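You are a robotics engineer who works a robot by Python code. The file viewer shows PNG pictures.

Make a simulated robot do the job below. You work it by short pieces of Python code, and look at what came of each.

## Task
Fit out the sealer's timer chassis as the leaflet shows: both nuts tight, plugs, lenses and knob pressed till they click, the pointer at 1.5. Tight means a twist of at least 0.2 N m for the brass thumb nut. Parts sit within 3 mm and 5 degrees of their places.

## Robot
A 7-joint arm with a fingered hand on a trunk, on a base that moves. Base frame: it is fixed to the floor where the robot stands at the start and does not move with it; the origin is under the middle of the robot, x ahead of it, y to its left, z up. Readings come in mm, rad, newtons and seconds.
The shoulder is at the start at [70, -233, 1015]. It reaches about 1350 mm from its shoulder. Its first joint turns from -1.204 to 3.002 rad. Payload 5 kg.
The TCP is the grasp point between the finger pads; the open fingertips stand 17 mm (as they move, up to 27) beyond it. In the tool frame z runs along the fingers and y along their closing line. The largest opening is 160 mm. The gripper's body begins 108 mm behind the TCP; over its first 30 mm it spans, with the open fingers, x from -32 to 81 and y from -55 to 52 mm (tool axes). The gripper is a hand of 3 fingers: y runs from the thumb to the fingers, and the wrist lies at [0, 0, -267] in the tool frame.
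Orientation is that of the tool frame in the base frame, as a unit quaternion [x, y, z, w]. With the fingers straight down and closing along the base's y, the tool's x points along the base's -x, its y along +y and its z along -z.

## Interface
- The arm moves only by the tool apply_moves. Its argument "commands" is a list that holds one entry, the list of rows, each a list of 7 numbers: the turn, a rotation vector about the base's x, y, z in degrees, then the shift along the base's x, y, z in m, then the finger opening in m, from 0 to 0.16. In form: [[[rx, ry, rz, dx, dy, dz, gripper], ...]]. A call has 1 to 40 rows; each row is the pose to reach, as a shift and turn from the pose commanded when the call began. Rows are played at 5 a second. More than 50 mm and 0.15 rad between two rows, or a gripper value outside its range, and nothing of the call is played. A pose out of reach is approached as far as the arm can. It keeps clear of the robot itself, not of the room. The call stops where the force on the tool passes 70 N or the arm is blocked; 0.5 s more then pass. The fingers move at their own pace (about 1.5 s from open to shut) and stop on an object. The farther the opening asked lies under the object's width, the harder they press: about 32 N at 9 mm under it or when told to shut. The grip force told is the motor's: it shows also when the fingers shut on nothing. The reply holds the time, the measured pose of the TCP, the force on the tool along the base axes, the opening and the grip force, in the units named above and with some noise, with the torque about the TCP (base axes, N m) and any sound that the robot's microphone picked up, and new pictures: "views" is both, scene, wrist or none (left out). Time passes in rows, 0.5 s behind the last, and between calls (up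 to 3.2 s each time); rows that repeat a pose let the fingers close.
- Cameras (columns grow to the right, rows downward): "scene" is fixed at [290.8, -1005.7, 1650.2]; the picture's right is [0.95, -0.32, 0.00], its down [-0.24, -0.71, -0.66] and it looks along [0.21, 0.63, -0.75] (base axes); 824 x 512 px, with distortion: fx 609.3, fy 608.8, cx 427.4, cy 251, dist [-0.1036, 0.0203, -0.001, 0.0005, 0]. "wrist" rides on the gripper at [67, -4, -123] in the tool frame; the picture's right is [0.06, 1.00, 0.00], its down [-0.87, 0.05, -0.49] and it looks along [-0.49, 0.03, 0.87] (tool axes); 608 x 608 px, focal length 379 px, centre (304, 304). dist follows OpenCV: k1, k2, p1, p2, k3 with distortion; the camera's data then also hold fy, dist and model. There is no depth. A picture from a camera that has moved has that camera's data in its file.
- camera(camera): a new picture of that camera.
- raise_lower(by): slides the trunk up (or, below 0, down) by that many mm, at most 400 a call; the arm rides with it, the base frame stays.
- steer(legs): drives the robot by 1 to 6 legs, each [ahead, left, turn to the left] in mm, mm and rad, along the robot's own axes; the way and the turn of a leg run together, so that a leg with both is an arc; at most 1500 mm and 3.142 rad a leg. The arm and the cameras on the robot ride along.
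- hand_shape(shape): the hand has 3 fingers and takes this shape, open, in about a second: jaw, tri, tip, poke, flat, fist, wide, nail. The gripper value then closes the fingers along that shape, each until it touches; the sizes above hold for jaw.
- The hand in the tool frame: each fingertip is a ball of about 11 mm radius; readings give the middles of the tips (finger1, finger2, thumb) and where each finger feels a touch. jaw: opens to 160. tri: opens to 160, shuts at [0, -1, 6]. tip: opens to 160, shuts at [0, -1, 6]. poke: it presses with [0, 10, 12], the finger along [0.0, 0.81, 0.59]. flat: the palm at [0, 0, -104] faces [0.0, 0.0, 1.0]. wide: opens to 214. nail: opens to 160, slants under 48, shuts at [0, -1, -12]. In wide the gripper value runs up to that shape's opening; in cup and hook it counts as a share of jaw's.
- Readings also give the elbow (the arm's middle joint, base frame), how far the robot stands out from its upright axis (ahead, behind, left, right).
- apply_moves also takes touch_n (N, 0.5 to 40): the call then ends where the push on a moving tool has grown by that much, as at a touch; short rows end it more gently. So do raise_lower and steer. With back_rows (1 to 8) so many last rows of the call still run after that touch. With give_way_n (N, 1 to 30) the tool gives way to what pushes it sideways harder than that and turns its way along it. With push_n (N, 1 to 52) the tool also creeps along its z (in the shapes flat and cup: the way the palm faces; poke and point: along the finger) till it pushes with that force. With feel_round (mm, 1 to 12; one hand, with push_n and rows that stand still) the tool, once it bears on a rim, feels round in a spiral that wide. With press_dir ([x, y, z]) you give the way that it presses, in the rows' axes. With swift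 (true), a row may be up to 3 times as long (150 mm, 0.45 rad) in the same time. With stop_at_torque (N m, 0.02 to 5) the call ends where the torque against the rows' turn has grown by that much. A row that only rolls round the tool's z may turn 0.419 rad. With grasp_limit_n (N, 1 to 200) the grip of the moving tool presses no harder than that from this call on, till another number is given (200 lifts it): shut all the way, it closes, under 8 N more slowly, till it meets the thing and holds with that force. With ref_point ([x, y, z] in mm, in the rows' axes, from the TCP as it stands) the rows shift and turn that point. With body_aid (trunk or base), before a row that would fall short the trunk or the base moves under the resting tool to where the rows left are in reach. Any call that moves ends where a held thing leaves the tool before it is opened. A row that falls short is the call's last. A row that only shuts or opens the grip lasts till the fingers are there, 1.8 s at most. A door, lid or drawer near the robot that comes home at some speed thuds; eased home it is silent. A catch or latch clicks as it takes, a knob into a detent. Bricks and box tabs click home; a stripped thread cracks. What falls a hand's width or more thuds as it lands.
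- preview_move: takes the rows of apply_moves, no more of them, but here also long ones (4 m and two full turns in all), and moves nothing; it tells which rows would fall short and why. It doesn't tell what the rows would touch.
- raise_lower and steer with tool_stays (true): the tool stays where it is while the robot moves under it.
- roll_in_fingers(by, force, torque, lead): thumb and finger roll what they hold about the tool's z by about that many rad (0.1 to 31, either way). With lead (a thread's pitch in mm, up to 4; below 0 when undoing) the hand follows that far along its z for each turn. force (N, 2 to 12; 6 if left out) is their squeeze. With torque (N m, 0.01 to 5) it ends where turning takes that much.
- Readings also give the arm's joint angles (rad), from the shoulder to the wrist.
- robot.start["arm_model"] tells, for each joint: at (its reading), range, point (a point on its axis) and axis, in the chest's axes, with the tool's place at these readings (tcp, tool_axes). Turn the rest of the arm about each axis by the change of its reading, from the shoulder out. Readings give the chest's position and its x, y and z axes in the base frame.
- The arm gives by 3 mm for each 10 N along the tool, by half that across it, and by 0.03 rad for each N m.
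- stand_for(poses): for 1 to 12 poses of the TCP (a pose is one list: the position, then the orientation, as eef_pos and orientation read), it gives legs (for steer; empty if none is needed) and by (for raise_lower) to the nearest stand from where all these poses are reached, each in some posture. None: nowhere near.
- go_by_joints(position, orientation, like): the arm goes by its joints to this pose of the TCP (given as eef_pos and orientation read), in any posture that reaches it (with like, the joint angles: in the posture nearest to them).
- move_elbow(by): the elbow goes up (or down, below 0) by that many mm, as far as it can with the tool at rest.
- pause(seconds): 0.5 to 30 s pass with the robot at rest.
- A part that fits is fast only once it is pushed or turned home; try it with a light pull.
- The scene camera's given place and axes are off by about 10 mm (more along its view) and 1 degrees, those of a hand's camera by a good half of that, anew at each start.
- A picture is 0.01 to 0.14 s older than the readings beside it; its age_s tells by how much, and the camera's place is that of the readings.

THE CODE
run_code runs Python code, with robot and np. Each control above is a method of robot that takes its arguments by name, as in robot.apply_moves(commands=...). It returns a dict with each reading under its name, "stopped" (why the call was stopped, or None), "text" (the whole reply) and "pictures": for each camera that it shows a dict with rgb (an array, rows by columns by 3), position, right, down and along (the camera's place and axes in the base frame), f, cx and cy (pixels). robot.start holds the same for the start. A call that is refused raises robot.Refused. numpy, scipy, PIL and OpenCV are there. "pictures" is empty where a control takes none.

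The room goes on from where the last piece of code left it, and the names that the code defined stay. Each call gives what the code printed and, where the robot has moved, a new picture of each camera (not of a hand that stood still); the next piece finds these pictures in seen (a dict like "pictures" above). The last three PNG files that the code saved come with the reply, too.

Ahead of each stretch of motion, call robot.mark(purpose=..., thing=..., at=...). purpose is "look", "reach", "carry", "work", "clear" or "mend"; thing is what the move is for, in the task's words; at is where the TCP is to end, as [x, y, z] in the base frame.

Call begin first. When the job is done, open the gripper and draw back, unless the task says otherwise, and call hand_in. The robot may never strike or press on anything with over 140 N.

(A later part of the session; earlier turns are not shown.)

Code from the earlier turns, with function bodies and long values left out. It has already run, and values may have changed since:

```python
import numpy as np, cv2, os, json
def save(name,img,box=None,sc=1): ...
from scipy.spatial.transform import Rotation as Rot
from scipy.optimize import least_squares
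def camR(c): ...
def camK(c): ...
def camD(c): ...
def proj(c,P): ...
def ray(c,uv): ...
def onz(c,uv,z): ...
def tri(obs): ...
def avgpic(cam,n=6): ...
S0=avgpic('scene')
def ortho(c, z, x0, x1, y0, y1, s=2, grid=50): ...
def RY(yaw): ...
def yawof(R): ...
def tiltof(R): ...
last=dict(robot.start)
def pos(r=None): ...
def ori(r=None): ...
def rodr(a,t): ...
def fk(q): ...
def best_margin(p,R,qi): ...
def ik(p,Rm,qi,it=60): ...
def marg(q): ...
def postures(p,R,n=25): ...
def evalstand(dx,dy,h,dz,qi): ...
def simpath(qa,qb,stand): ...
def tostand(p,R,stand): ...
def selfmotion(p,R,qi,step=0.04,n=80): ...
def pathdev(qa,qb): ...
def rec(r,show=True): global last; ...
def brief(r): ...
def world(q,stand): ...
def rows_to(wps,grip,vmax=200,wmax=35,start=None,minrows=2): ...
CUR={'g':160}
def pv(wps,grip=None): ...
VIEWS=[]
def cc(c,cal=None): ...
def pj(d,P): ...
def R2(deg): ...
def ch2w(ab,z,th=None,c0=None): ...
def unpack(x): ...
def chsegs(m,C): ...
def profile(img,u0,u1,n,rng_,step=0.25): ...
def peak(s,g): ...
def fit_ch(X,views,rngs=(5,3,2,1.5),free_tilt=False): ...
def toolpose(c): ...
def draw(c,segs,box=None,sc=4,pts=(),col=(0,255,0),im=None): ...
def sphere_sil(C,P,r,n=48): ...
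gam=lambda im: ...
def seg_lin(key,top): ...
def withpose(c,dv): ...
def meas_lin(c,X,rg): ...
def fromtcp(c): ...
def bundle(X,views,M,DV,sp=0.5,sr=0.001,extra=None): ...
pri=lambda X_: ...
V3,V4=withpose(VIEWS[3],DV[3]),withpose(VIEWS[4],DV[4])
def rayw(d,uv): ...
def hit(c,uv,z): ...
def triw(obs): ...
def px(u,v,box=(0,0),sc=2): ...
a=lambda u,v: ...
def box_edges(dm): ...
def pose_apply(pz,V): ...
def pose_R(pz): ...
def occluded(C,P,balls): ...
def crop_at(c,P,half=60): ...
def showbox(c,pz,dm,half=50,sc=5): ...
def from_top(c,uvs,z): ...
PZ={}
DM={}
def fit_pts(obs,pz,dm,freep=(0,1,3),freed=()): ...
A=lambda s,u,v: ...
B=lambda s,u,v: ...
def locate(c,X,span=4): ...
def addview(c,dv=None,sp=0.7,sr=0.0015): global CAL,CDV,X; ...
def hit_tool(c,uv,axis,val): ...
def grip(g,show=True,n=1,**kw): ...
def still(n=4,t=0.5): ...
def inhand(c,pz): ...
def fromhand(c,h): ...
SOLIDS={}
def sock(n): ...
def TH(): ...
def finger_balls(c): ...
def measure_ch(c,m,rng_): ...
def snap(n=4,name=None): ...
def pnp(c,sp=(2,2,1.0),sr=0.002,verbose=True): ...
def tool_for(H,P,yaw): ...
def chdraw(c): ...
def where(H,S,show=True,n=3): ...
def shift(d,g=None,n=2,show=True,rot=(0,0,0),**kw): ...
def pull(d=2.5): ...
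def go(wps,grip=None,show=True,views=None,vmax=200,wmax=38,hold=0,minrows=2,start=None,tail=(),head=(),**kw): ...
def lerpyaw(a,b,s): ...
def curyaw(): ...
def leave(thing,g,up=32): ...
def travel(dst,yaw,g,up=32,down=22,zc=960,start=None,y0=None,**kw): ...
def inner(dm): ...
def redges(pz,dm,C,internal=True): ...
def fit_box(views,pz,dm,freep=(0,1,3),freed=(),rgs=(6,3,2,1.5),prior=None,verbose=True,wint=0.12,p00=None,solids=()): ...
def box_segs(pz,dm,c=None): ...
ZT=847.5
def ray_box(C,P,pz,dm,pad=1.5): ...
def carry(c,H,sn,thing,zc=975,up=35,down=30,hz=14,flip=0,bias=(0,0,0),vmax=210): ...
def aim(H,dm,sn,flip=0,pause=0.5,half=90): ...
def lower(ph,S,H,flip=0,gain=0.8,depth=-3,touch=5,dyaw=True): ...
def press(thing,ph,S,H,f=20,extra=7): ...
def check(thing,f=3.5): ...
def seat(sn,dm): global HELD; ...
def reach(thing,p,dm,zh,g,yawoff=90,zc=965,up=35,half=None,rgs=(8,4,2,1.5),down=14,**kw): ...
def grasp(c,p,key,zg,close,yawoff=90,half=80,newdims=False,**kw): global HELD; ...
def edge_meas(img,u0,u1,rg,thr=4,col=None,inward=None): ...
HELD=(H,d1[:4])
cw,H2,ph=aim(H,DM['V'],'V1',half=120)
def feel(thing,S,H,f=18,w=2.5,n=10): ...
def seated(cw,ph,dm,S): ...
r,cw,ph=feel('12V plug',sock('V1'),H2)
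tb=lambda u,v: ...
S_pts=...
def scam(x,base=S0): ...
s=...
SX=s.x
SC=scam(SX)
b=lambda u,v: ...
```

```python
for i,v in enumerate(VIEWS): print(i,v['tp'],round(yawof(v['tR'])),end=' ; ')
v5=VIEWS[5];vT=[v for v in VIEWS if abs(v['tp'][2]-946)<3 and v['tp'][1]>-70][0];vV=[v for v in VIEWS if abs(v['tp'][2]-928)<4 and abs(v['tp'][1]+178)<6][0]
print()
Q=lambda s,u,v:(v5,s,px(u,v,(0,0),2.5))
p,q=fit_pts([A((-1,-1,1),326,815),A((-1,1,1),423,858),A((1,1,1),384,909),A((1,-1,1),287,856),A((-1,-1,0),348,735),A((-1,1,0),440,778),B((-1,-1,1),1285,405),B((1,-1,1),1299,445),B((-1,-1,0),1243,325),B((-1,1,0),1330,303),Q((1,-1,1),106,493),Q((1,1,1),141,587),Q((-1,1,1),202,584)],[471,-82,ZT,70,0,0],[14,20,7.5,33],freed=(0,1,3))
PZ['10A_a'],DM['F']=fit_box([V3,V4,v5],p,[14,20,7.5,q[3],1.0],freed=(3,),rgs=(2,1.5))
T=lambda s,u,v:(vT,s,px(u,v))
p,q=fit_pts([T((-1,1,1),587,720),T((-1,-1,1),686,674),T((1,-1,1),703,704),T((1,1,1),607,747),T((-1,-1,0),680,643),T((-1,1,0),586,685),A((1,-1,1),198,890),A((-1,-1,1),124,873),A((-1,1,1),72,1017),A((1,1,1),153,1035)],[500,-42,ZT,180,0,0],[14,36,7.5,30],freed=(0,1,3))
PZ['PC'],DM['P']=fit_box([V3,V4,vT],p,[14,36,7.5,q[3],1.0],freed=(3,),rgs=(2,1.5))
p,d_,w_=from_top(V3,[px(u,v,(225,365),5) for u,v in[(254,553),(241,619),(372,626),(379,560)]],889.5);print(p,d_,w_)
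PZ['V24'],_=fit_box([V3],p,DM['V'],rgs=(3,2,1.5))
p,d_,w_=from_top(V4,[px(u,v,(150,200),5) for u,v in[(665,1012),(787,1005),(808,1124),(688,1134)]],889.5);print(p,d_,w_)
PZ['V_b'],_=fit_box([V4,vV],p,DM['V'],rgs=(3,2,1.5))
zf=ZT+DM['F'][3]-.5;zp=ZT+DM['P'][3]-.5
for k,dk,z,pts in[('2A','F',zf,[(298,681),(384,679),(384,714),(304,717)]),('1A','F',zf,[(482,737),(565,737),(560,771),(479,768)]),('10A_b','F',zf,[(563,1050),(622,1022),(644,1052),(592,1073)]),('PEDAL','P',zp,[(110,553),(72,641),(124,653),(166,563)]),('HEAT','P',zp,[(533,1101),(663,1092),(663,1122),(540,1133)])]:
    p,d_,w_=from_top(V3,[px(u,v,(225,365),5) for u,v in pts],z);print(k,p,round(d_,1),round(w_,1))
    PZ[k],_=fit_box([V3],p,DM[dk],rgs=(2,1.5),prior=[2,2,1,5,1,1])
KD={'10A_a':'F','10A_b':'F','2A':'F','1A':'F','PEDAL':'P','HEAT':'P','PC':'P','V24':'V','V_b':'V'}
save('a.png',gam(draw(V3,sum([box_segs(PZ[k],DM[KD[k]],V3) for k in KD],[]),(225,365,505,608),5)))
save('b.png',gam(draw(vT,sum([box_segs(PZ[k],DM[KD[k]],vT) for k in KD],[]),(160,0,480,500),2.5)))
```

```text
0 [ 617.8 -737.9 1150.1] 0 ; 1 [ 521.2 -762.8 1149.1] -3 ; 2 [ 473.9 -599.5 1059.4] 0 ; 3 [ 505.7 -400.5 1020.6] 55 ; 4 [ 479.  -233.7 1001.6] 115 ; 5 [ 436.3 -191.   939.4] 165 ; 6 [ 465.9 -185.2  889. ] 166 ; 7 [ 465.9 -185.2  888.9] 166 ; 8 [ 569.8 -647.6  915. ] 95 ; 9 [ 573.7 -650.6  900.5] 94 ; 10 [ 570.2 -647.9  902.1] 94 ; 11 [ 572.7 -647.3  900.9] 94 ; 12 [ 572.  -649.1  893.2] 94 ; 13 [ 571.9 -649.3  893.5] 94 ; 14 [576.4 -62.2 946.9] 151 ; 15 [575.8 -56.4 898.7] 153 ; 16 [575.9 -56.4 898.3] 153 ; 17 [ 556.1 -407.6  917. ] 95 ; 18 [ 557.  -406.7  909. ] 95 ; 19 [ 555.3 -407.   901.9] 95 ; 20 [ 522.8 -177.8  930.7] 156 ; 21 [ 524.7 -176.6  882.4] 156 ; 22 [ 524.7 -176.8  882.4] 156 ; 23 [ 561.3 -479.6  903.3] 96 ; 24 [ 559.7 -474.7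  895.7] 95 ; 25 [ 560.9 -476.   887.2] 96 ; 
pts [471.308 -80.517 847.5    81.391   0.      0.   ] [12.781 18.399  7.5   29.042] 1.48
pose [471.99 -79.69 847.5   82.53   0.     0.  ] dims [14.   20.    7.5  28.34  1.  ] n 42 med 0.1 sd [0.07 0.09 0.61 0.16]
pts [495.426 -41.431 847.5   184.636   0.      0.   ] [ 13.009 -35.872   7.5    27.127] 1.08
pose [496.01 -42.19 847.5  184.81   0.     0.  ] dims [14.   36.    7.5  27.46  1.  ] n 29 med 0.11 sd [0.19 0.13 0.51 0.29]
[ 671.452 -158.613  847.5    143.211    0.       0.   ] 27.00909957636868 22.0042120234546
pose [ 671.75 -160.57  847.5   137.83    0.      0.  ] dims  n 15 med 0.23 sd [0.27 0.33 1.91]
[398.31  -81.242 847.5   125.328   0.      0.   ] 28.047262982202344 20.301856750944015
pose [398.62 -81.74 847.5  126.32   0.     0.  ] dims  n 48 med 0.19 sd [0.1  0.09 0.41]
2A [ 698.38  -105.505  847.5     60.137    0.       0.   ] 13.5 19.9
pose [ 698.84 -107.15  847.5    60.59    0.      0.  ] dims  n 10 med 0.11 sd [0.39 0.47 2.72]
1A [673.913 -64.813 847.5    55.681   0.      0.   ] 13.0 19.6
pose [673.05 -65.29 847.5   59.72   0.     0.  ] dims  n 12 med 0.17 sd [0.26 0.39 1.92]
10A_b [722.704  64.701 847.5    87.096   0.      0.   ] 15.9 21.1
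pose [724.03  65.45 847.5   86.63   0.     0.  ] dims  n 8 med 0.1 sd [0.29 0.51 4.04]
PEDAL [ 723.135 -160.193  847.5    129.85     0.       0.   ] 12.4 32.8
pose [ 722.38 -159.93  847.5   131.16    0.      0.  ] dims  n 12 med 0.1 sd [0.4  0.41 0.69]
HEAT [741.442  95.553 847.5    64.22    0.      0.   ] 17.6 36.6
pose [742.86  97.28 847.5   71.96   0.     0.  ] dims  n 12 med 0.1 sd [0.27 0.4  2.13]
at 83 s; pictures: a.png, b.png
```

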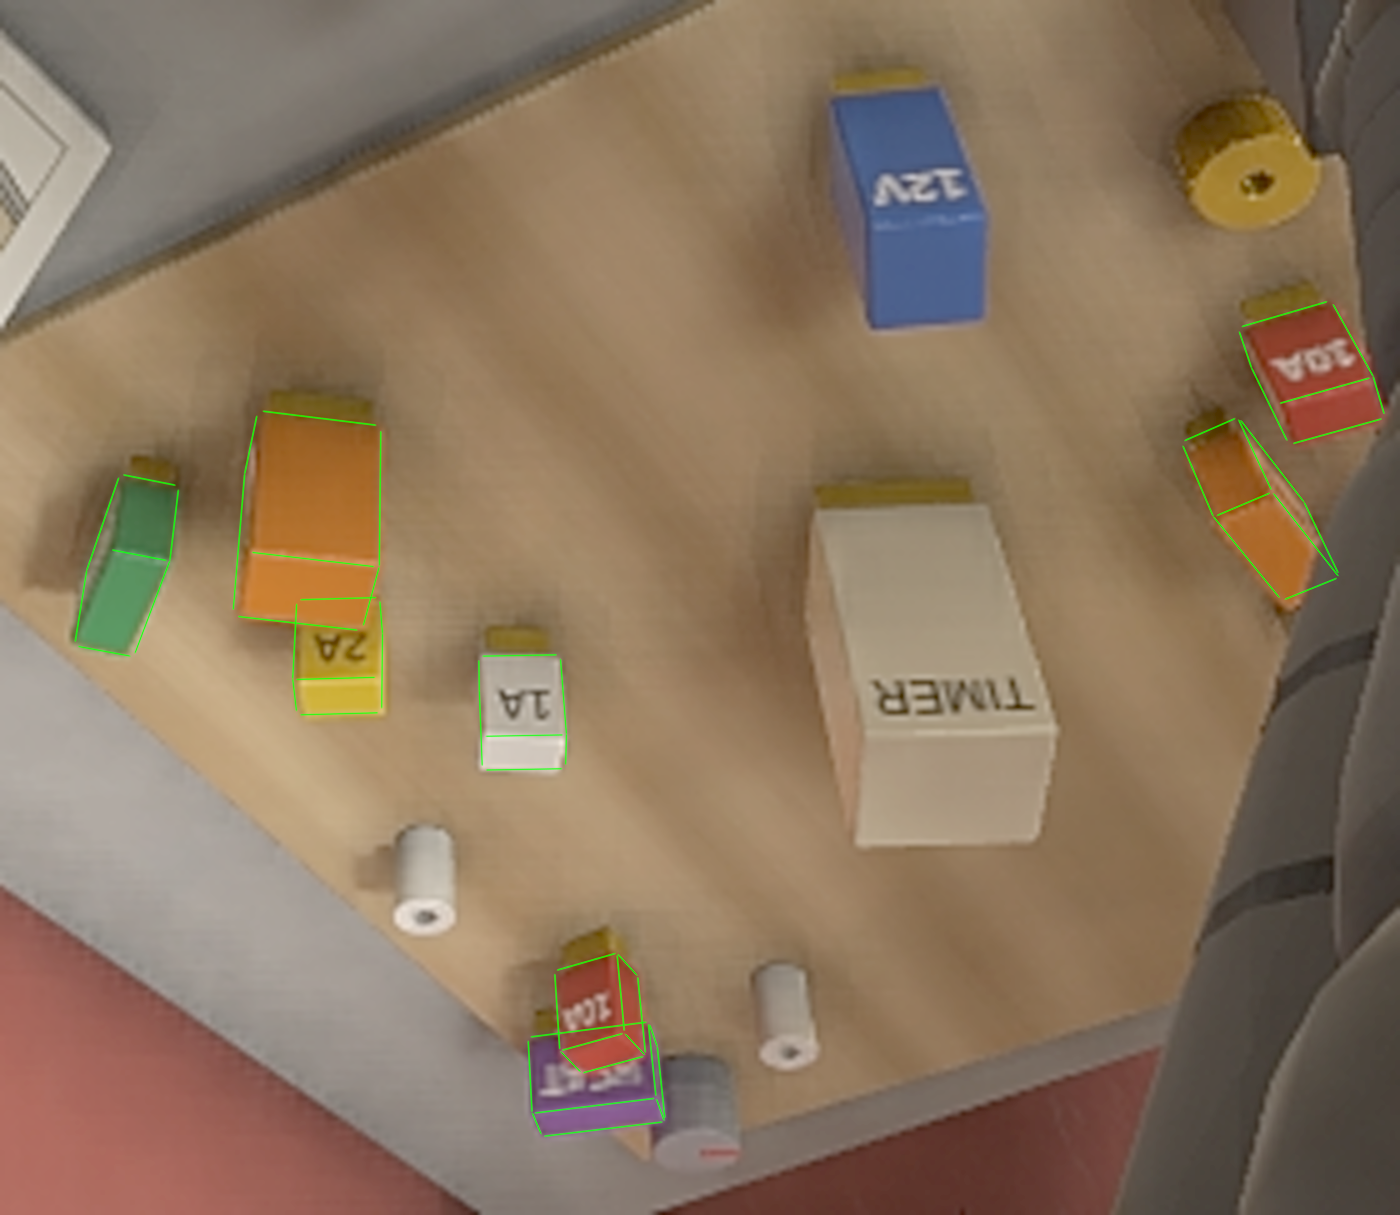

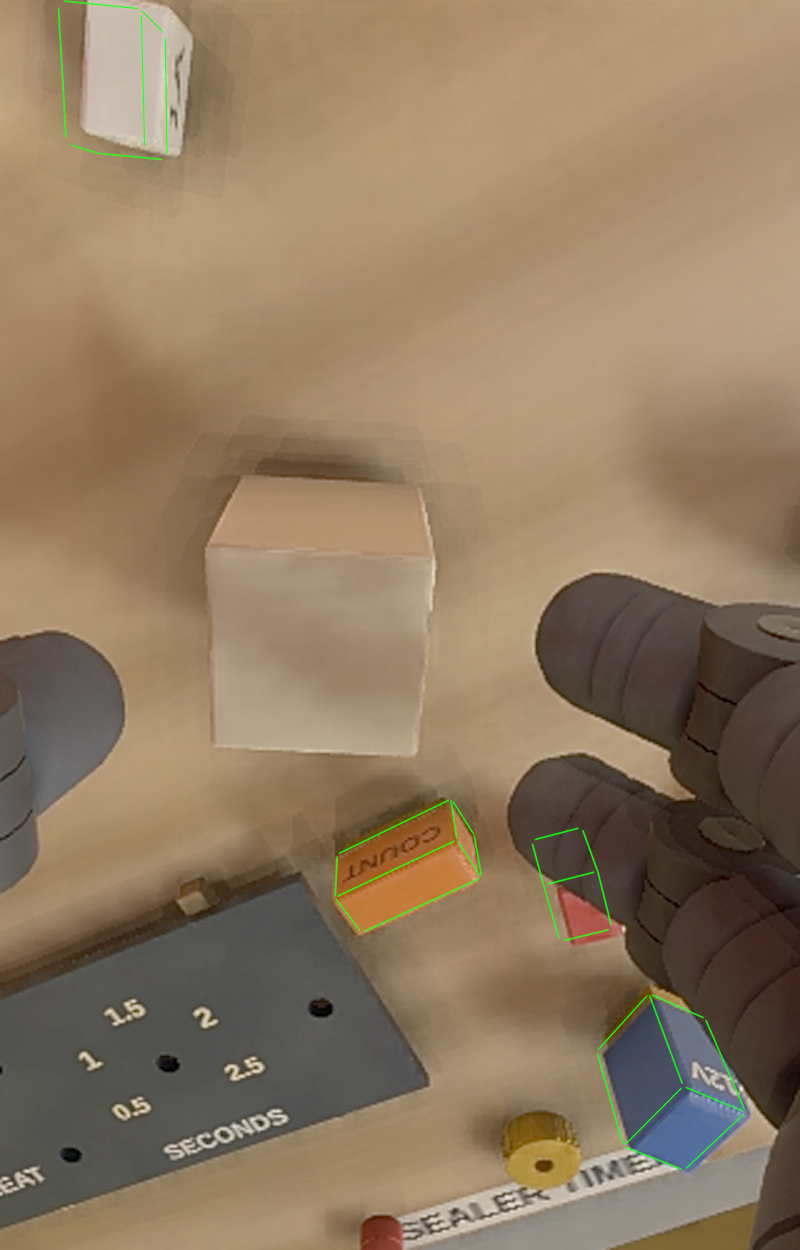

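```python
for k in('2A','1A','10A_b','PEDAL','HEAT','V24'): PZ[k][:2]+=[-2.5,-4.5]
TRAY={k:(PZ[k],DM[KD[k]]) for k in KD}
cyl=lambda x,y,d,h,z=None:(np.array([x,y,ZT if z is None else z,0,0,0.]),np.array([d*.92,d*.92,0,h]))
TRAY.update(sp1=cyl(729,-21,16,27),sp2=cyl(680,88,16,27),knob=cyl(726,123,25,27),nut1=cyl(464,-131,24,13),nut2=cyl(366,-40,24,13),lg=cyl(409,-133,15,19),lr=cyl(343,22,15,19),panel=(np.array([458,68,ZT,0,0,0.]),np.array([86,175,0,16.])))
PINS={}
for n,ab in dict(s1=(451,-530),s2=(461,-675),lg=(475,-571),lr=(432,-574),kn=(458,-623)).items(): PINS[n]=cyl(ab[0],ab[1],6,36,852.7)
LEAF=np.array([[663,-251,842],[684,-673,842],[816,-670,1115],[795,-248,1115.]])
def hand_spheres(g):
    t=g/2+11;out=[]
    for x,sg,r in((15,1,11),(-15,1,11),(0,-1,12)):
        tip=np.array([x,sg*t,6. if sg>0 else 4.5]);dip=np.array([x,sg*max(t-3,(0.68*t+31.5 if sg>0 else 0.62*t+27)),-12. if sg>0 else -16]);pip=np.array([x,sg*(57+0.2*t),-55.]);base=np.array([x,sg*42,-100.])
        for a,b,r0,r1 in((tip,dip,r,13),(dip,pip,13,16),(pip,base,16,17)):
            for s in np.linspace(0,1,4): out.append(np.r_[a+(b-a)*s,r0+(r1-r0)*s])
    out+=[[0,25,-135,42],[0,-25,-135,42],[0,0,-180,55],[0,0,-267,65],[0,0,-340,70],[76,-4,-135,25],[-45,0,-165,25]]
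    return np.array(out,float)
def box_dist(P,pz,dm):
    q=pose_R(pz).inv().apply(P-pz[:3]);lo=np.array([-dm[0]/2,-dm[1]/2,min(dm[2],0)]);hi=np.array([dm[0]/2,dm[1]/2,dm[3]])
    return np.linalg.norm(np.maximum(0,np.maximum(lo-q,q-hi)),axis=1)
def clearance(p,R,g,skip=(),held=None):
    Sx=hand_spheres(g);P=p+R.apply(Sx[:,:3]);rr=Sx[:,3];out={}
    if held is not None:
        Hh,dm=held;k=np.array([[a*dm[0]/2,b*dm[1]/2,z] for a in np.linspace(-1,1,3+int(dm[0]/25)) for b in np.linspace(-1,1,3+int(dm[1]/12)) for z in(0,dm[3]/2)])
        P=np.r_[P,p+R.apply(Hh[0]+Hh[1].apply(k))];rr=np.r_[rr,np.zeros(len(k))]
    for pre,D in(('t_',TRAY),('c_',SOLIDS),('p_',PINS)):
        for k,(pz,dm) in D.items():
            if pre+k not in skip: out[pre+k]=(box_dist(P,pz,dm)-rr).min()
    e1=LEAF[1]-LEAF[0];e2=LEAF[3]-LEAF[0];ab=np.clip((P-LEAF[0])@np.linalg.pinv(np.array([e1,e2])),0,1)
    out['leaflet']=(np.linalg.norm(P-LEAF[0]-ab@np.array([e1,e2]),axis=1)-rr).min()
    out['wall']=((829+(221-P[:,1])*0.0694)-P[:,0]-rr).min()
    return out
def check_rows(rows,start=None,skip=(),held=None,top=3):
    p0,Rs=(pos(),ori()) if start is None else start;best={};prev=np.r_[np.zeros(6),CUR['g']/1000]
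    for rw in rows:
        for s in(.5,1):
            x=prev+(np.array(rw)-prev)*s
            for k,v in clearance(p0+x[3:6]*1000,Rot.from_rotvec(x[:3],degrees=True)*Rs,x[6]*1000,skip,held).items(): best[k]=min(best.get(k,1e9),v)
        prev=np.array(rw)
    return [(k,round(float(v),1)) for k,v in sorted(best.items(),key=lambda kv:kv[1])[:top]]
def path(dst,Re,ye,g,up=32,down=22,zc=960,start=None,via=(),y0=None):
    p0,R_=(pos(),ori()) if start is None else start;dst=np.array(dst,float);y0=YAW['y'] if y0 is None else y0
    pts=[p0[:2]]+[np.array(v,float) for v in via]+[dst[:2]];Ls=np.linalg.norm(np.diff(pts,axis=0),axis=1);L=Ls.sum()
    e=min(55,Ls.min()/2.5);u0=(pts[1]-pts[0])/Ls[0];u1=(pts[-1]-pts[-2])/Ls[-1];g0=CUR['g']
    a=p0+[0,0,up];d=dst+[0,0,down];W=[(a,R_),(np.r_[pts[0]+u0*e,max(zc,a[2]+4)],lerpyaw(y0,ye,e/L))];G=[g0,g0]
    for i,v in enumerate(via): s=Ls[:i+1].sum()/L;W.append((np.r_[v,zc],lerpyaw(y0,ye,s)));G.append(g0+(g-g0)*s)
    W+=[(np.r_[pts[-1]-u1*e,max(zc,d[2]+4)],lerpyaw(y0,ye,1-e/L)),(d,Re),(dst,Re)];G+=[g,g,g]
    return W,G
YAW={'y':95.6}
def travel(dst,yaw,g,up=32,down=22,zc=960,start=None,via=(),ye=None,skip=(),minc=6,dry=False,vmax=220,wmax=40,**kw):
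    Re=yaw if isinstance(yaw,Rot) else RY(yaw);ye=yaw if ye is None else ye
    W,G=path(dst,Re,ye,g,up,down,zc,start,via)
    rows=rows_to(W,G,vmax,wmax,start=start);cl=check_rows(rows,start,skip,HELD and (HELD[0],HELD[1]))
    pr=robot.preview_move(commands=[rows])['text'].split('\n')[0] if len(rows)<=40 else 'too long'
    print(len(rows),'rows',cl,pr)
    if dry: return
    assert cl[0][1]>=minc and pr.startswith('every row')
    r=go(W,G,start=start,vmax=vmax,wmax=wmax,**kw);YAW['y']=ye;return r
seat('V1',DM['V'])
g_=CUR['g'];CUR['g']=46
p=PZ['V24'];print(p)
travel((p[0],p[1],928),50,44,up=38,zc=958,down=14,via=[(590,-260)],skip=('c_V1',),dry=True)
CUR['g']=g_
for z,g in((883,48),(885,42)): print(sorted(clearance(np.r_[p[:2],z],RY(50),g,('t_V24',)).items(),key=lambda kv:kv[1])[:3])
```

```text
[ 669.25  -165.067  847.5    137.833    0.       0.   ]
12 rows [('c_TIMER', 16.6), ('t_V24', 25.2), ('leaflet', 28.8)] every row is in reach
[('t_PEDAL', np.float64(3.5666628658533206)), ('t_2A', np.float64(25.94465998924185)), ('leaflet', np.float64(28.42427347937746))]
[('t_PEDAL', np.float64(4.5730718551850735)), ('t_2A', np.float64(25.129161289439054)), ('leaflet', np.float64(28.57735326205971))]
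at 83 s; pictures: scene, wrist
```

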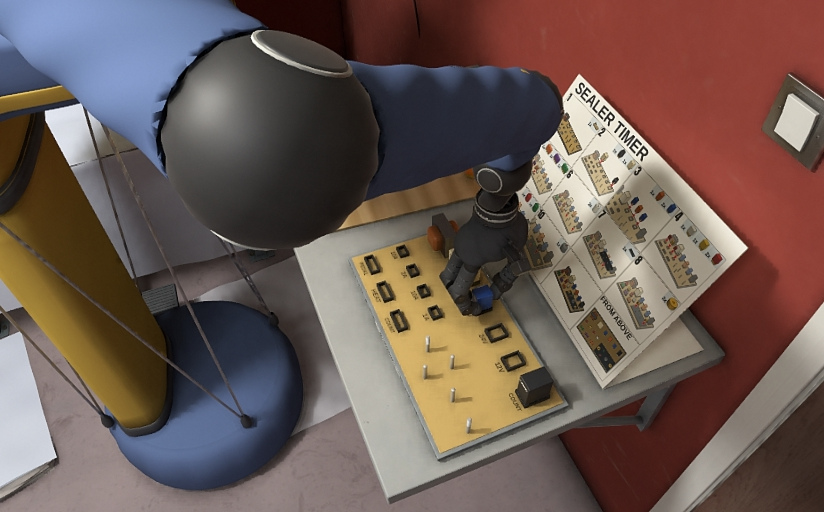

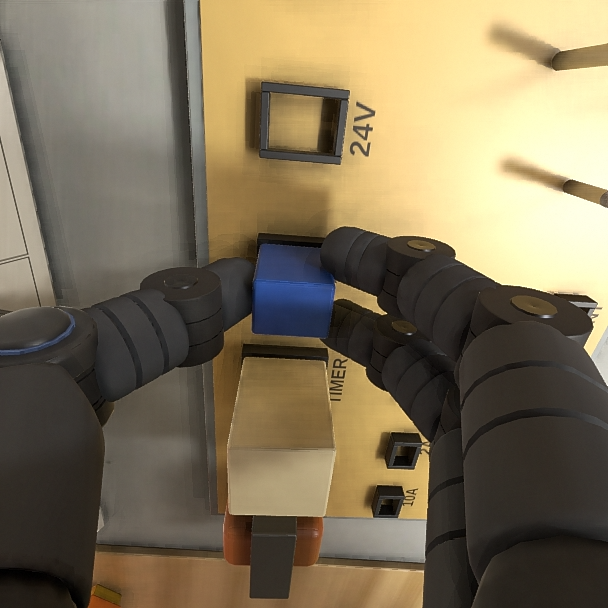

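```python
def reach(thing,key,zh,g,yawoff=90,zc=960,up=38,rgs=(9,5,3,2,1.5),down=14,via=(),skip=(),**kw):
    p,dm=TRAY[key]
    robot.mark(purpose='reach',thing=thing,at=[float(p[0]),float(p[1]),float(ZT+dm[3]-8)])
    r=travel((p[0],p[1],zh),p[3]+yawoff,g,zc=zc,up=up,down=down,via=via,skip=skip,show=False,**kw)
    if r['stopped']: print(r['text'])
    c=still();print(last['joint angles'],last['grip_width'])
    p2,_=fit_box([c],p,dm,rgs=rgs)
    save('a.png',gam(draw(c,box_segs(p2,dm,c),(104,60,504,420),3)))
    return c,p2
leave('blue 12V plug',46)
c,p=reach('orange 24V plug','V24',928,44,yawoff=-88,zc=962,via=[(590,-260)],skip=('c_V1',))
```

```text
12 rows [('c_TIMER', 17.8), ('t_V24', 25.2), ('leaflet', 29.0)] every row is in reach
[1.466, 0.546, -1.885, 1.726, -1.215, -0.148, 0.237] 45.3
pose [ 671.63 -160.49  847.5   140.58    0.      0.  ] dims  n 33 med 0.22 sd [0.06 0.07 0.49]
at 88 s; pictures: scene, wrist, a.png
```

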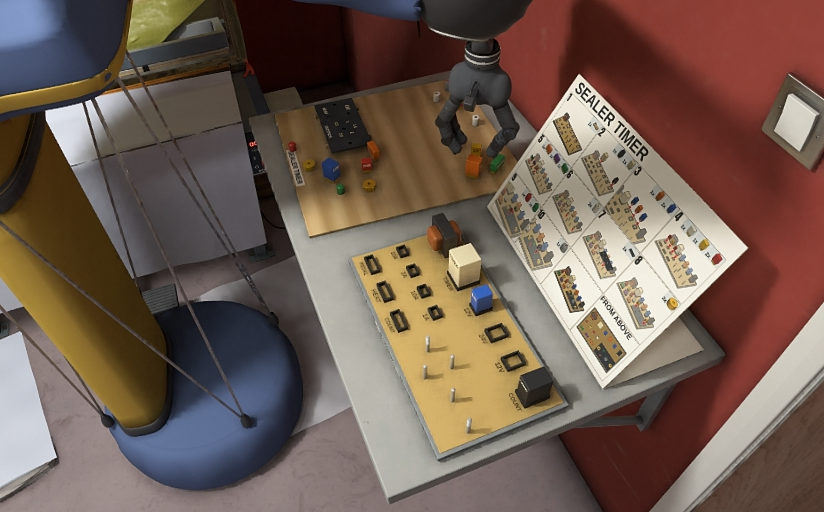

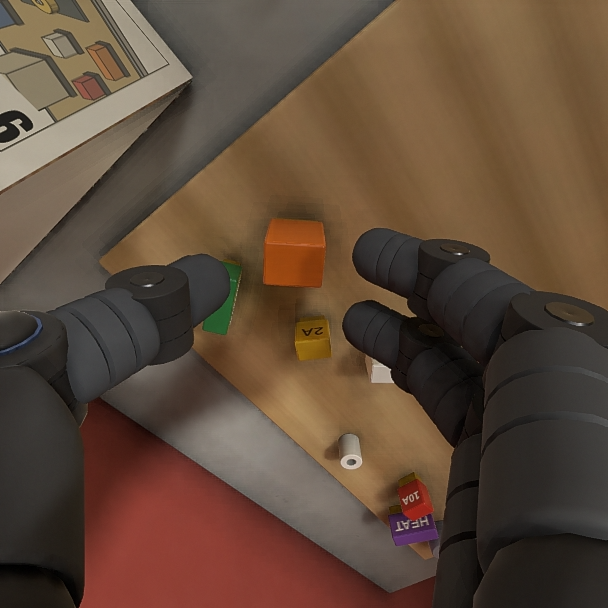

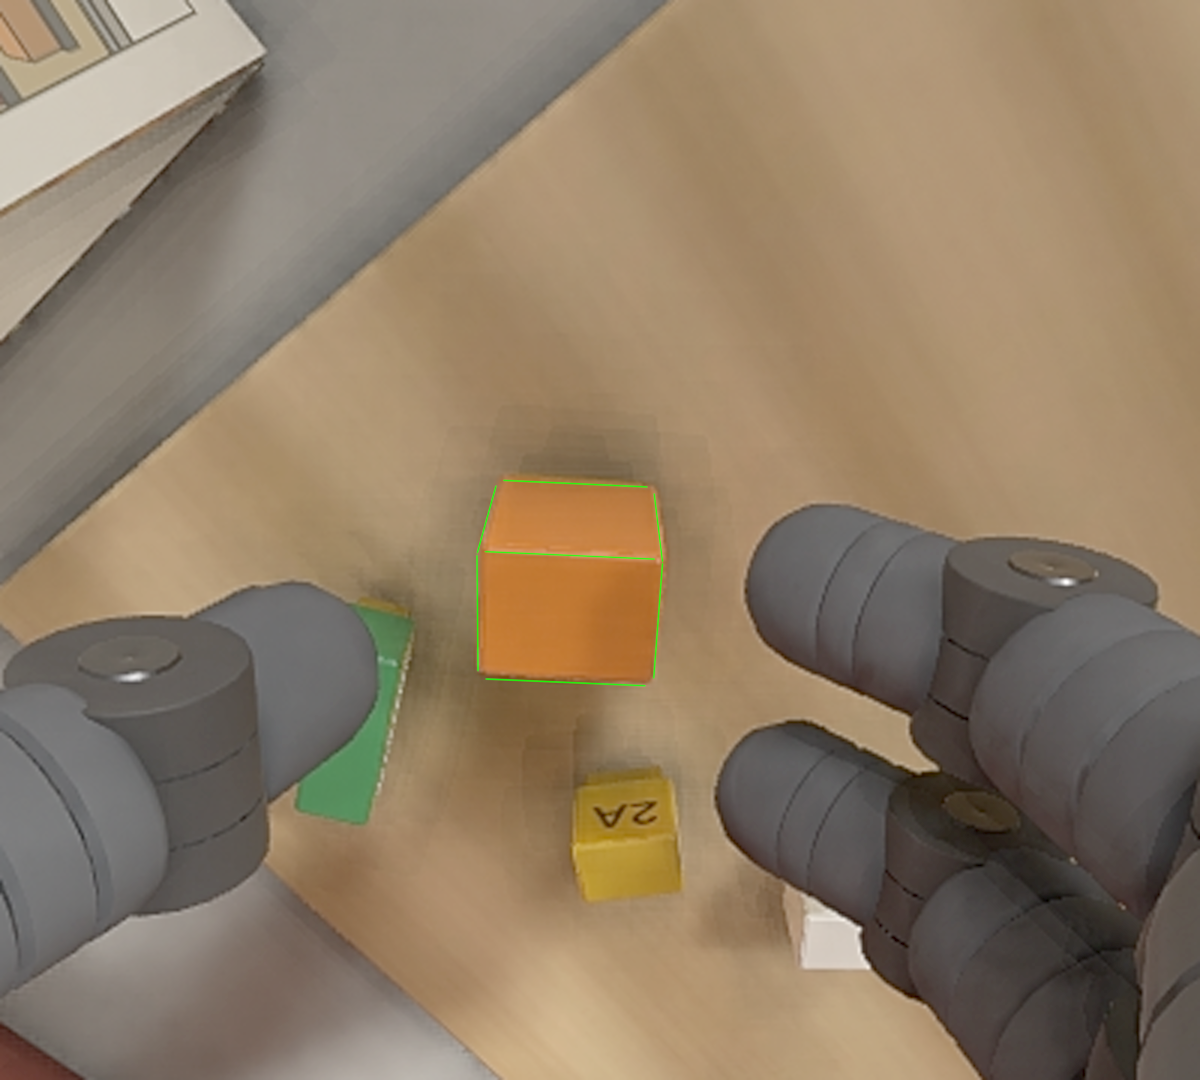

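```python
v24=c
for k,init in(('2A',None),('PEDAL',None),('10A_b',None),('HEAT',None),('1A',None)):
    q,_=fit_box([V3,c]+([vT] if k=='1A' else []),TRAY[k][0]+[1.5,2.5,0,0,0,0],TRAY[k][1],freep=(0,1,3) if k!='2A' else (0,1,2,3),rgs=(5,3,2,1.5));TRAY[k]=(q,TRAY[k][1])
print(triw([(V3,px(426,917,(225,365),5)),(c,(350.5,462))]))
save('a.png',gam(draw(c,sum([box_segs(*TRAY[k],c) for k in('2A','PEDAL','10A_b','HEAT','1A')],[]),(190,240,460,560),4)))
for z,g in((883,44),(885,42)): print(sorted(clearance(np.r_[p[:2],z],RY(p[3]-90),g,('t_V24',)).items(),key=lambda kv:kv[1])[:3])
```

```text
pose [ 699.03 -107.03  846.6    61.88    0.      0.  ] dims  n 29 med 0.15 sd [0.3  0.44 0.64 1.03]
pose [ 723.42 -161.2   847.5   127.83    0.      0.  ] dims  n 27 med 0.21 sd [0.1  0.09 0.39]
pose [724.34  65.39 847.5   90.57   0.     0.  ] dims  n 27 med 0.12 sd [0.12 0.21 1.81]
pose [743.52  97.   847.5   72.98   0.     0.  ] dims  n 34 med 0.17 sd [0.14 0.17 0.93]
pose [672.2  -69.22 847.5   52.07   0.     0.  ] dims  n 36 med 0.14 sd [0.06 0.05 0.51]
(array([739.968,  -2.017, 865.808]), [array([-0.593, -0.132]), array([1.088, 0.153])])
[('t_PEDAL', np.float64(3.5987395331768877)), ('t_2A', np.float64(25.864359586594226)), ('leaflet', np.float64(34.07155128036373))]
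[('t_PEDAL', np.float64(4.3778259970715645)), ('t_2A', np.float64(25.7239290114138)), ('leaflet', np.float64(33.98341372940154))]
at 88 s; pictures: a.png
```

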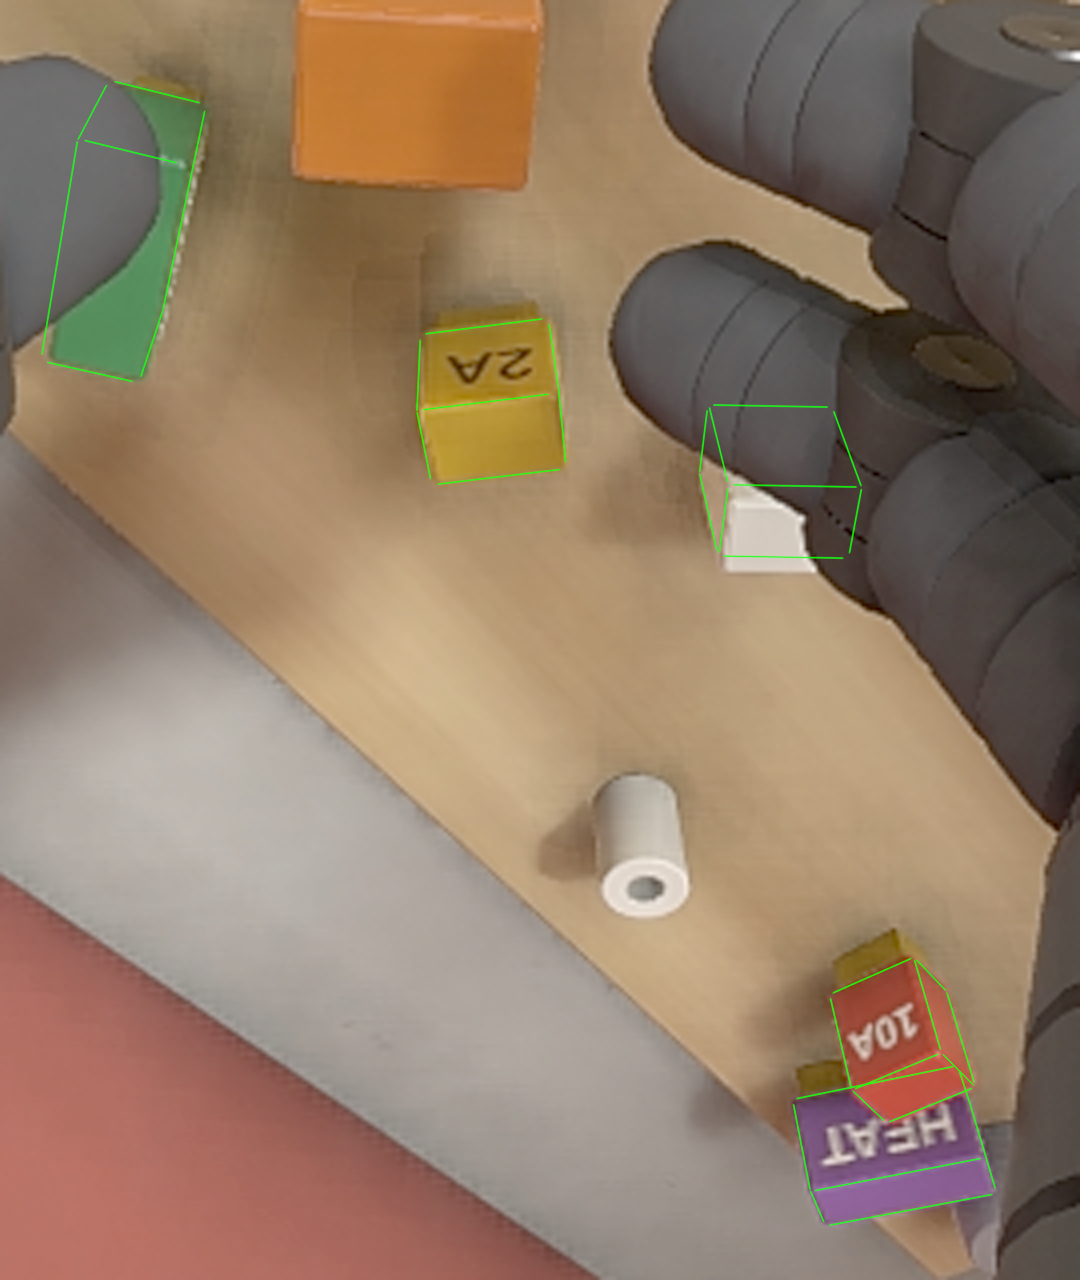

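```python
def grasp(c,p,tk,key,zg,close,yawoff=90,half=80,newdims=False,g=None,**kw):
    global HELD
    dm=DM[key];Rg=RY(p[3]+yawoff);st=toolpose(c);mid=(st[0][2]+zg)/2;YAW['y']=p[3]+yawoff
    r=go([((p[0],p[1],max(mid,st[0][2]-15)),Rg),((p[0],p[1],zg),Rg)],g,start=st,vmax=80,hold=1,show=False)
    assert not r['stopped'] and 'touch' not in r,r['text']
    c1=snap();p1,_=fit_box([c1],p,dm,rgs=(6,3,2),verbose=False)
    if newdims:
        p1,d1=fit_box([c1],p1,dm,freep=(0,1,2,3),freed=(3,),rgs=(3,2,1.5));dm=DM[key]=d1
    else: p1,_=fit_box([c1],p1,dm,freep=(0,1,2,3),rgs=(2,1.5),prior=[5,5,1,5,1,1])
    h1=inhand(c1,p1);print('before',h1[0],'yaw diff',round((yawof(toolpose(c1)[1])-yawoff-p1[3]+180)%360-180,2))
    assert np.abs(h1[0][:2]).max()<3.5
    grip(close,n=2,**kw)
    c2=snap();p2,_=fit_box([c2],p1+[0,0,1,0,0,0],dm,freep=(0,1,2,3,4,5),rgs=(6,3,2,1.5),prior=[3,3,1,3,1.5,1.5]);h2=inhand(c2,p2);print('after',h2[0])
    save('a.png',np.hstack([showbox(c1,p1,dm,half,5),showbox(c2,p2,dm,half,5)]))
    HELD=(h2,dm[:4]);TRAY.pop(tk);return c2,h2
p[3]-=180   # the plug is the same either way round
c,H=grasp(c,p,'V24','V',885,13,g=42)
```

```text
pose [ 670.25 -161.47  849.63  -40.21    0.      0.  ] dims  n 33 med 0.14 sd [0.08 0.08 0.22 0.29]
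before [ 1.882  0.567 35.777] yaw diff 0.59
clock: 90.9 | eef_pos: [673.0, -161.7, 886.0] | contact_force: [-0.5, 0.6, -0.6] | mean force: [0.13, 0.22, 0.14] | torque: [-0.01, 0.04, -0.01] | grip_width: 25.7 | grip_force: 31.6 | shape: tip | fingertips: [[15.2, 20.7, 4.8], [-15.4, 21.1, 5.3], [-0.5, -21.2, 3.8]] | touch: [[11.3, 13.1, 5.2], [-11.1, 14.8, 5.3], [0.0, -13.2, 3.7]] | joint angles: [1.414, 0.518, -1.901, 1.662, -1.18, -0.175, 0.194] | joints allow a turn about the tool's z of: [2.793, -3.316] | stops so far: 1 | yaw 50.57 tilt [-0.36  -0.043]
pose [ 670.81 -161.    851.33  -38.96    0.05   -0.16] dims  n 33 med 0.13 sd [0.18 0.13 0.24 0.28 0.27 0.27]
after [ 1.648  0.521 33.593]
at 91 s; pictures: scene, wrist, a.png
```

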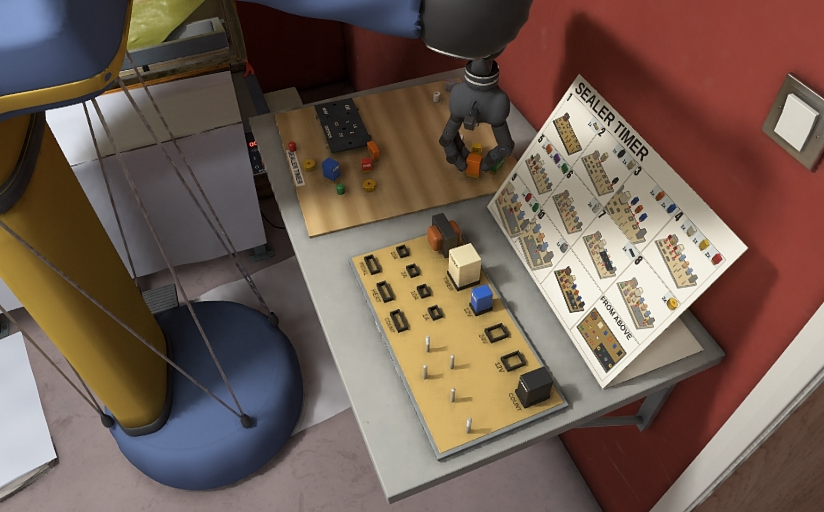

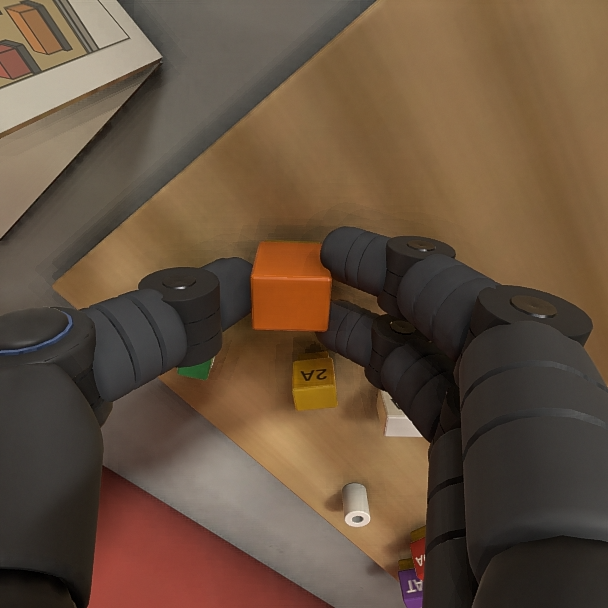

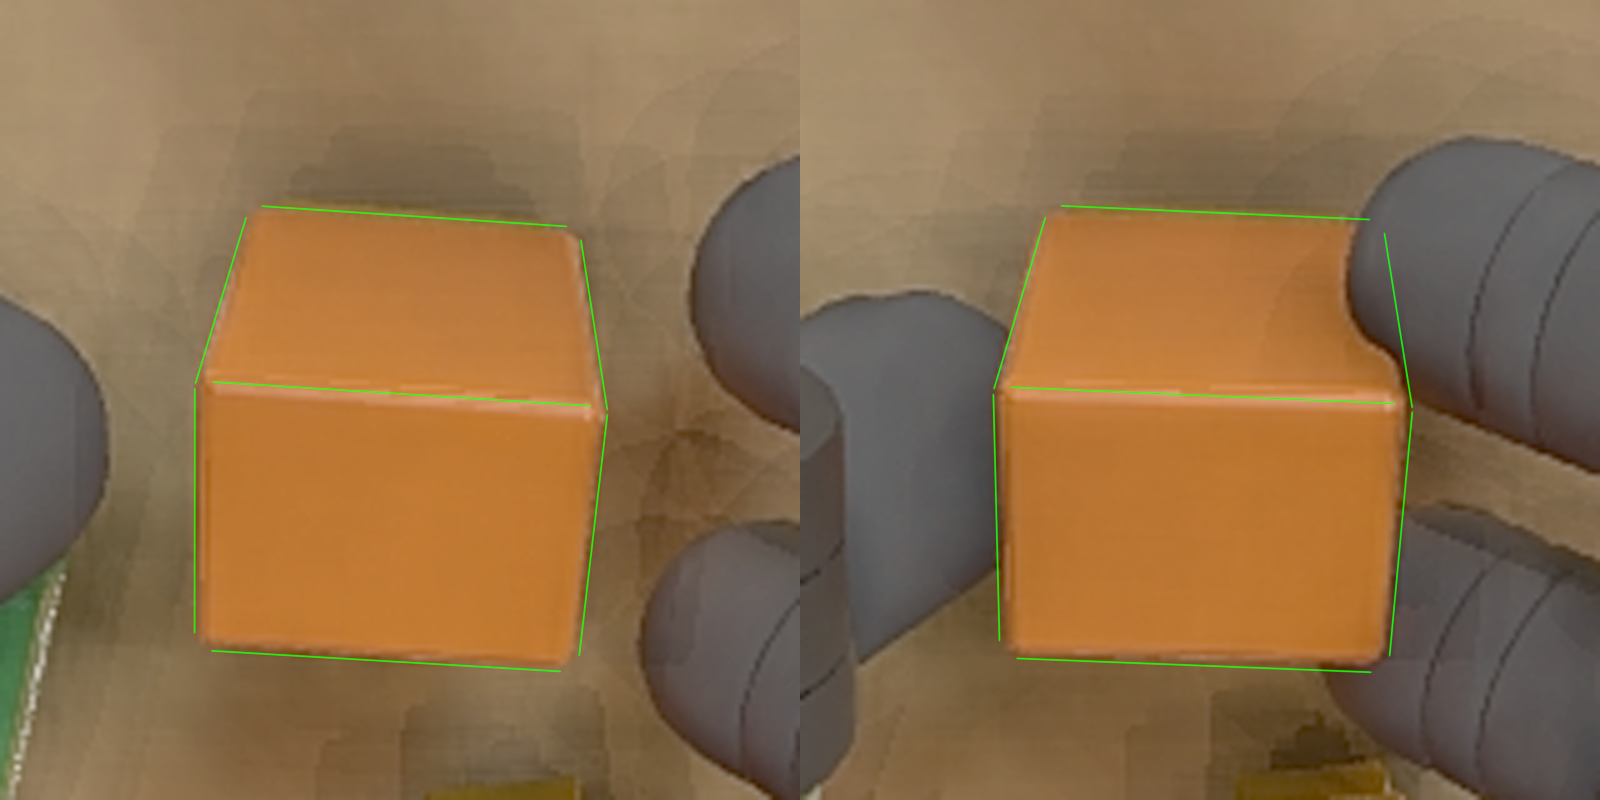

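```python
def fit_box(views,pz,dm,freep=(0,1,3),freed=(),rgs=(6,3,2,1.5),prior=None,verbose=True,wint=0.12,p00=None,solids=()):
    pz=np.array(pz,float);dm=np.array(dm,float);dm=np.r_[dm,0] if len(dm)==5 else dm
    freep=list(freep);freed=list(freed);p00=pz.copy() if p00 is None else p00;d00=dm.copy()
    imgs=[(255*(c['rgb']/255.)**0.7).astype(np.float32) for c in views];ds=[cc(c) for c in views];balls=[[(q,r-1.0) for q,r in finger_balls(c)] for c in views]
    for rg in rgs:
        MS=[]
        for vi,(d,img) in enumerate(zip(ds,imgs)):
            Vw,E=redges(pz,dm,d['position'])
            for i,j,o,sil in E:
                L=np.linalg.norm(np.diff(pj(d,Vw[[i,j]]),axis=0));k=int(np.clip(L/7,1,7));ss=np.linspace(0.04,0.96,k+1);rr=dm[4]+sil*dm[5]
                for s0,s1 in zip(ss[:-1],ss[1:]):
                    A=Vw[i]+(Vw[j]-Vw[i])*s0+o*rr;B=Vw[i]+(Vw[j]-Vw[i])*s1+o*rr
                    if occluded(d['position'],(A+B)/2,balls[vi]) or any(ray_box(d['position'],(A+B)/2,*bx) for bx in solids): continue
                    u=pj(d,np.array([A,B]));mm=edge_meas(img,u[0],u[1],rg)
                    if mm: MS.append((vi,i,j,(s0+s1)/2,mm[0],mm[1],(1 if sil else wint)*min(1,mm[2]/12),o,float(sil)))
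        vi=np.array([a[0] for a in MS]);I=[a[1] for a in MS];J=[a[2] for a in MS];S=np.array([a[3] for a in MS])[:,None];U=np.array([a[4] for a in MS]);N=np.array([a[5] for a in MS]);Wt=np.array([a[6] for a in MS]);O=np.array([a[7] for a in MS]);SL=np.array([a[8] for a in MS])[:,None]
        def un(x):
            p=pz.copy();q=dm.copy();p[freep]=x[:len(freep)];q[freed]=x[len(freep):];return p,q
        def res(x):
            p,q=un(x);Vw=pose_apply(p,box_edges(inner(q))[0]);P=Vw[I]*(1-S)+Vw[J]*S+O*(q[4]+SL*q[5]);u=np.zeros((len(P),2))
            for k,d in enumerate(ds): u[vi==k]=pj(d,P[vi==k])
            e=((u-U)*N).sum(1)*Wt;f=max(0.35,rg/4);e=np.sign(e)*f*np.sqrt(np.log1p((e/f)**2))
            return np.r_[e,(p-p00)*(0.3/np.array(prior) if prior is not None else 0.003),(q-d00)*0.02]
        s=least_squares(res,np.r_[pz[freep],dm[freed]]);pz,dm=un(s.x)
    sd=np.sqrt(np.diag(np.linalg.pinv(s.jac.T@s.jac)))*0.3
    if verbose: print('pose',pz.round(2),'dims',dm.round(2) if freed else '','n',len(MS),'med',np.median(np.abs(s.fun[:len(MS)])).round(2),'sd',sd.round(2))
    return pz,dm
ZT=847.0
def holdfit(c1,c2,p,dm,newdims=False,half=80):
    p=p.copy();p[2]=ZT;p[4:]=0
    p1,_=fit_box([c1],p,dm,rgs=(6,3,2),verbose=False)
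    p1,d1=fit_box([c1],p1,dm,freed=(3,5) if newdims else (5,),rgs=(2,1.5))
    h1=inhand(c1,p1)
    if c2 is None: return p1,d1,h1
    p2,_=fit_box([c2],fromhand(c2,h1)+[0,0,1.5,0,0,0],d1,freep=(0,1,2,3,4,5),rgs=(6,3,2,1.5),prior=[3,3,.6,3,1.5,1.5]);h2=inhand(c2,p2);print('before',h1[0],'after',h2[0])
    save('b.png',np.hstack([showbox(c1,p1,d1,half,5),showbox(c2,p2,d1,half,5)]))
    return h2,d1
def grasp(c,p,tk,key,zg,close,yawoff=90,half=80,newdims=False,g=None,**kw):
    global HELD
    dm=DM[key];Rg=RY(p[3]+yawoff);st=toolpose(c);mid=(st[0][2]+zg)/2;YAW['y']=p[3]+yawoff
    r=go([((p[0],p[1],max(mid,st[0][2]-15)),Rg),((p[0],p[1],zg),Rg)],g,start=st,vmax=80,hold=1,show=False)
    assert not r['stopped'] and 'touch' not in r,r['text']
    c1=snap();p1,d1,h1=holdfit(c1,None,p,dm)
    assert np.abs(h1[0][:2]).max()<3.5,h1[0]
    grip(close,n=2,**kw)
    c2=snap();h2,d1=holdfit(c1,c2,p1,dm,newdims,half)
    if newdims: DM[key]=d1[:5]
    HELD=(h2,d1[:4]);TRAY.pop(tk);return c2,h2,d1
c1,c2=VIEWS[-2:]
H,dm=holdfit(c1,c2,np.array([670.3,-161.5,ZT,-40,0,0]),DM['V']);HELD=(H,dm[:4])
def carry(c,H,sn,thing,zc=965,up=35,down=40,hz=14,flip=0,bias=(0,0,0),vmax=210,**kw):
    S=sock(sn) if isinstance(sn,str) else sn;tp,tR=tool_for(H,S+[0,0,hz],TH()+flip)
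    robot.mark(purpose='carry',thing=thing,at=[float(v) for v in tp-[0,0,hz]])
    r=travel(tp+bias,tR,CUR['g'],up=up,down=down,zc=zc,start=toolpose(c),ye=yawof(tR),vmax=vmax,show=False,**kw)
    if r and (r['stopped'] or 'heard' in r): print(r['text'])
    return r
r=carry(c2,H,'V24','orange 24V plug',zc=968,via=[(590,-260)],bias=(-.5,1.5,0),minc=3)
cw,H2,ph=aim(H,dm,'V24',half=120)
```

```text
pose [ 671.08 -160.5   847.    -40.18    0.      0.  ] dims [28.   22.    7.5  43.75  1.3   0.34] n 31 med 0.11 sd [0.04 0.04 0.29 0.03]
pose [ 671.88 -160.    848.15  -39.22   -0.26   -0.45] dims  n 27 med 0.12 sd [0.23 0.14 0.36 0.37 0.34 0.35]
before [ 0.606  0.538 38.398] after [ 0.193  0.319 36.765]
14 rows [('t_PEDAL', 11.4), ('c_TIMER', 16.0), ('c_V1', 17.5)] every row is in reach
pnp n 22 dv [-0.059 -0.039 -0.054 -0.631 -0.613 -1.121] sd [0.122 0.079 0.224] med px 0.1
pose [ 562.14 -528.72  868.03    6.27    0.46   -0.33] dims  n 27 med 0.16 sd [0.21 0.14 0.24 0.39 0.24 0.31]
   hold [ 0.194 -0.242 37.053] was [ 0.193  0.319 36.765] 
   off [-0.853  3.139 15.314] yaw 2.16 tilt [ 0.463 -0.333] | by old hold [-1.41   3.103 15.608]
at 95 s; pictures: scene, wrist, b.png, a.png
```

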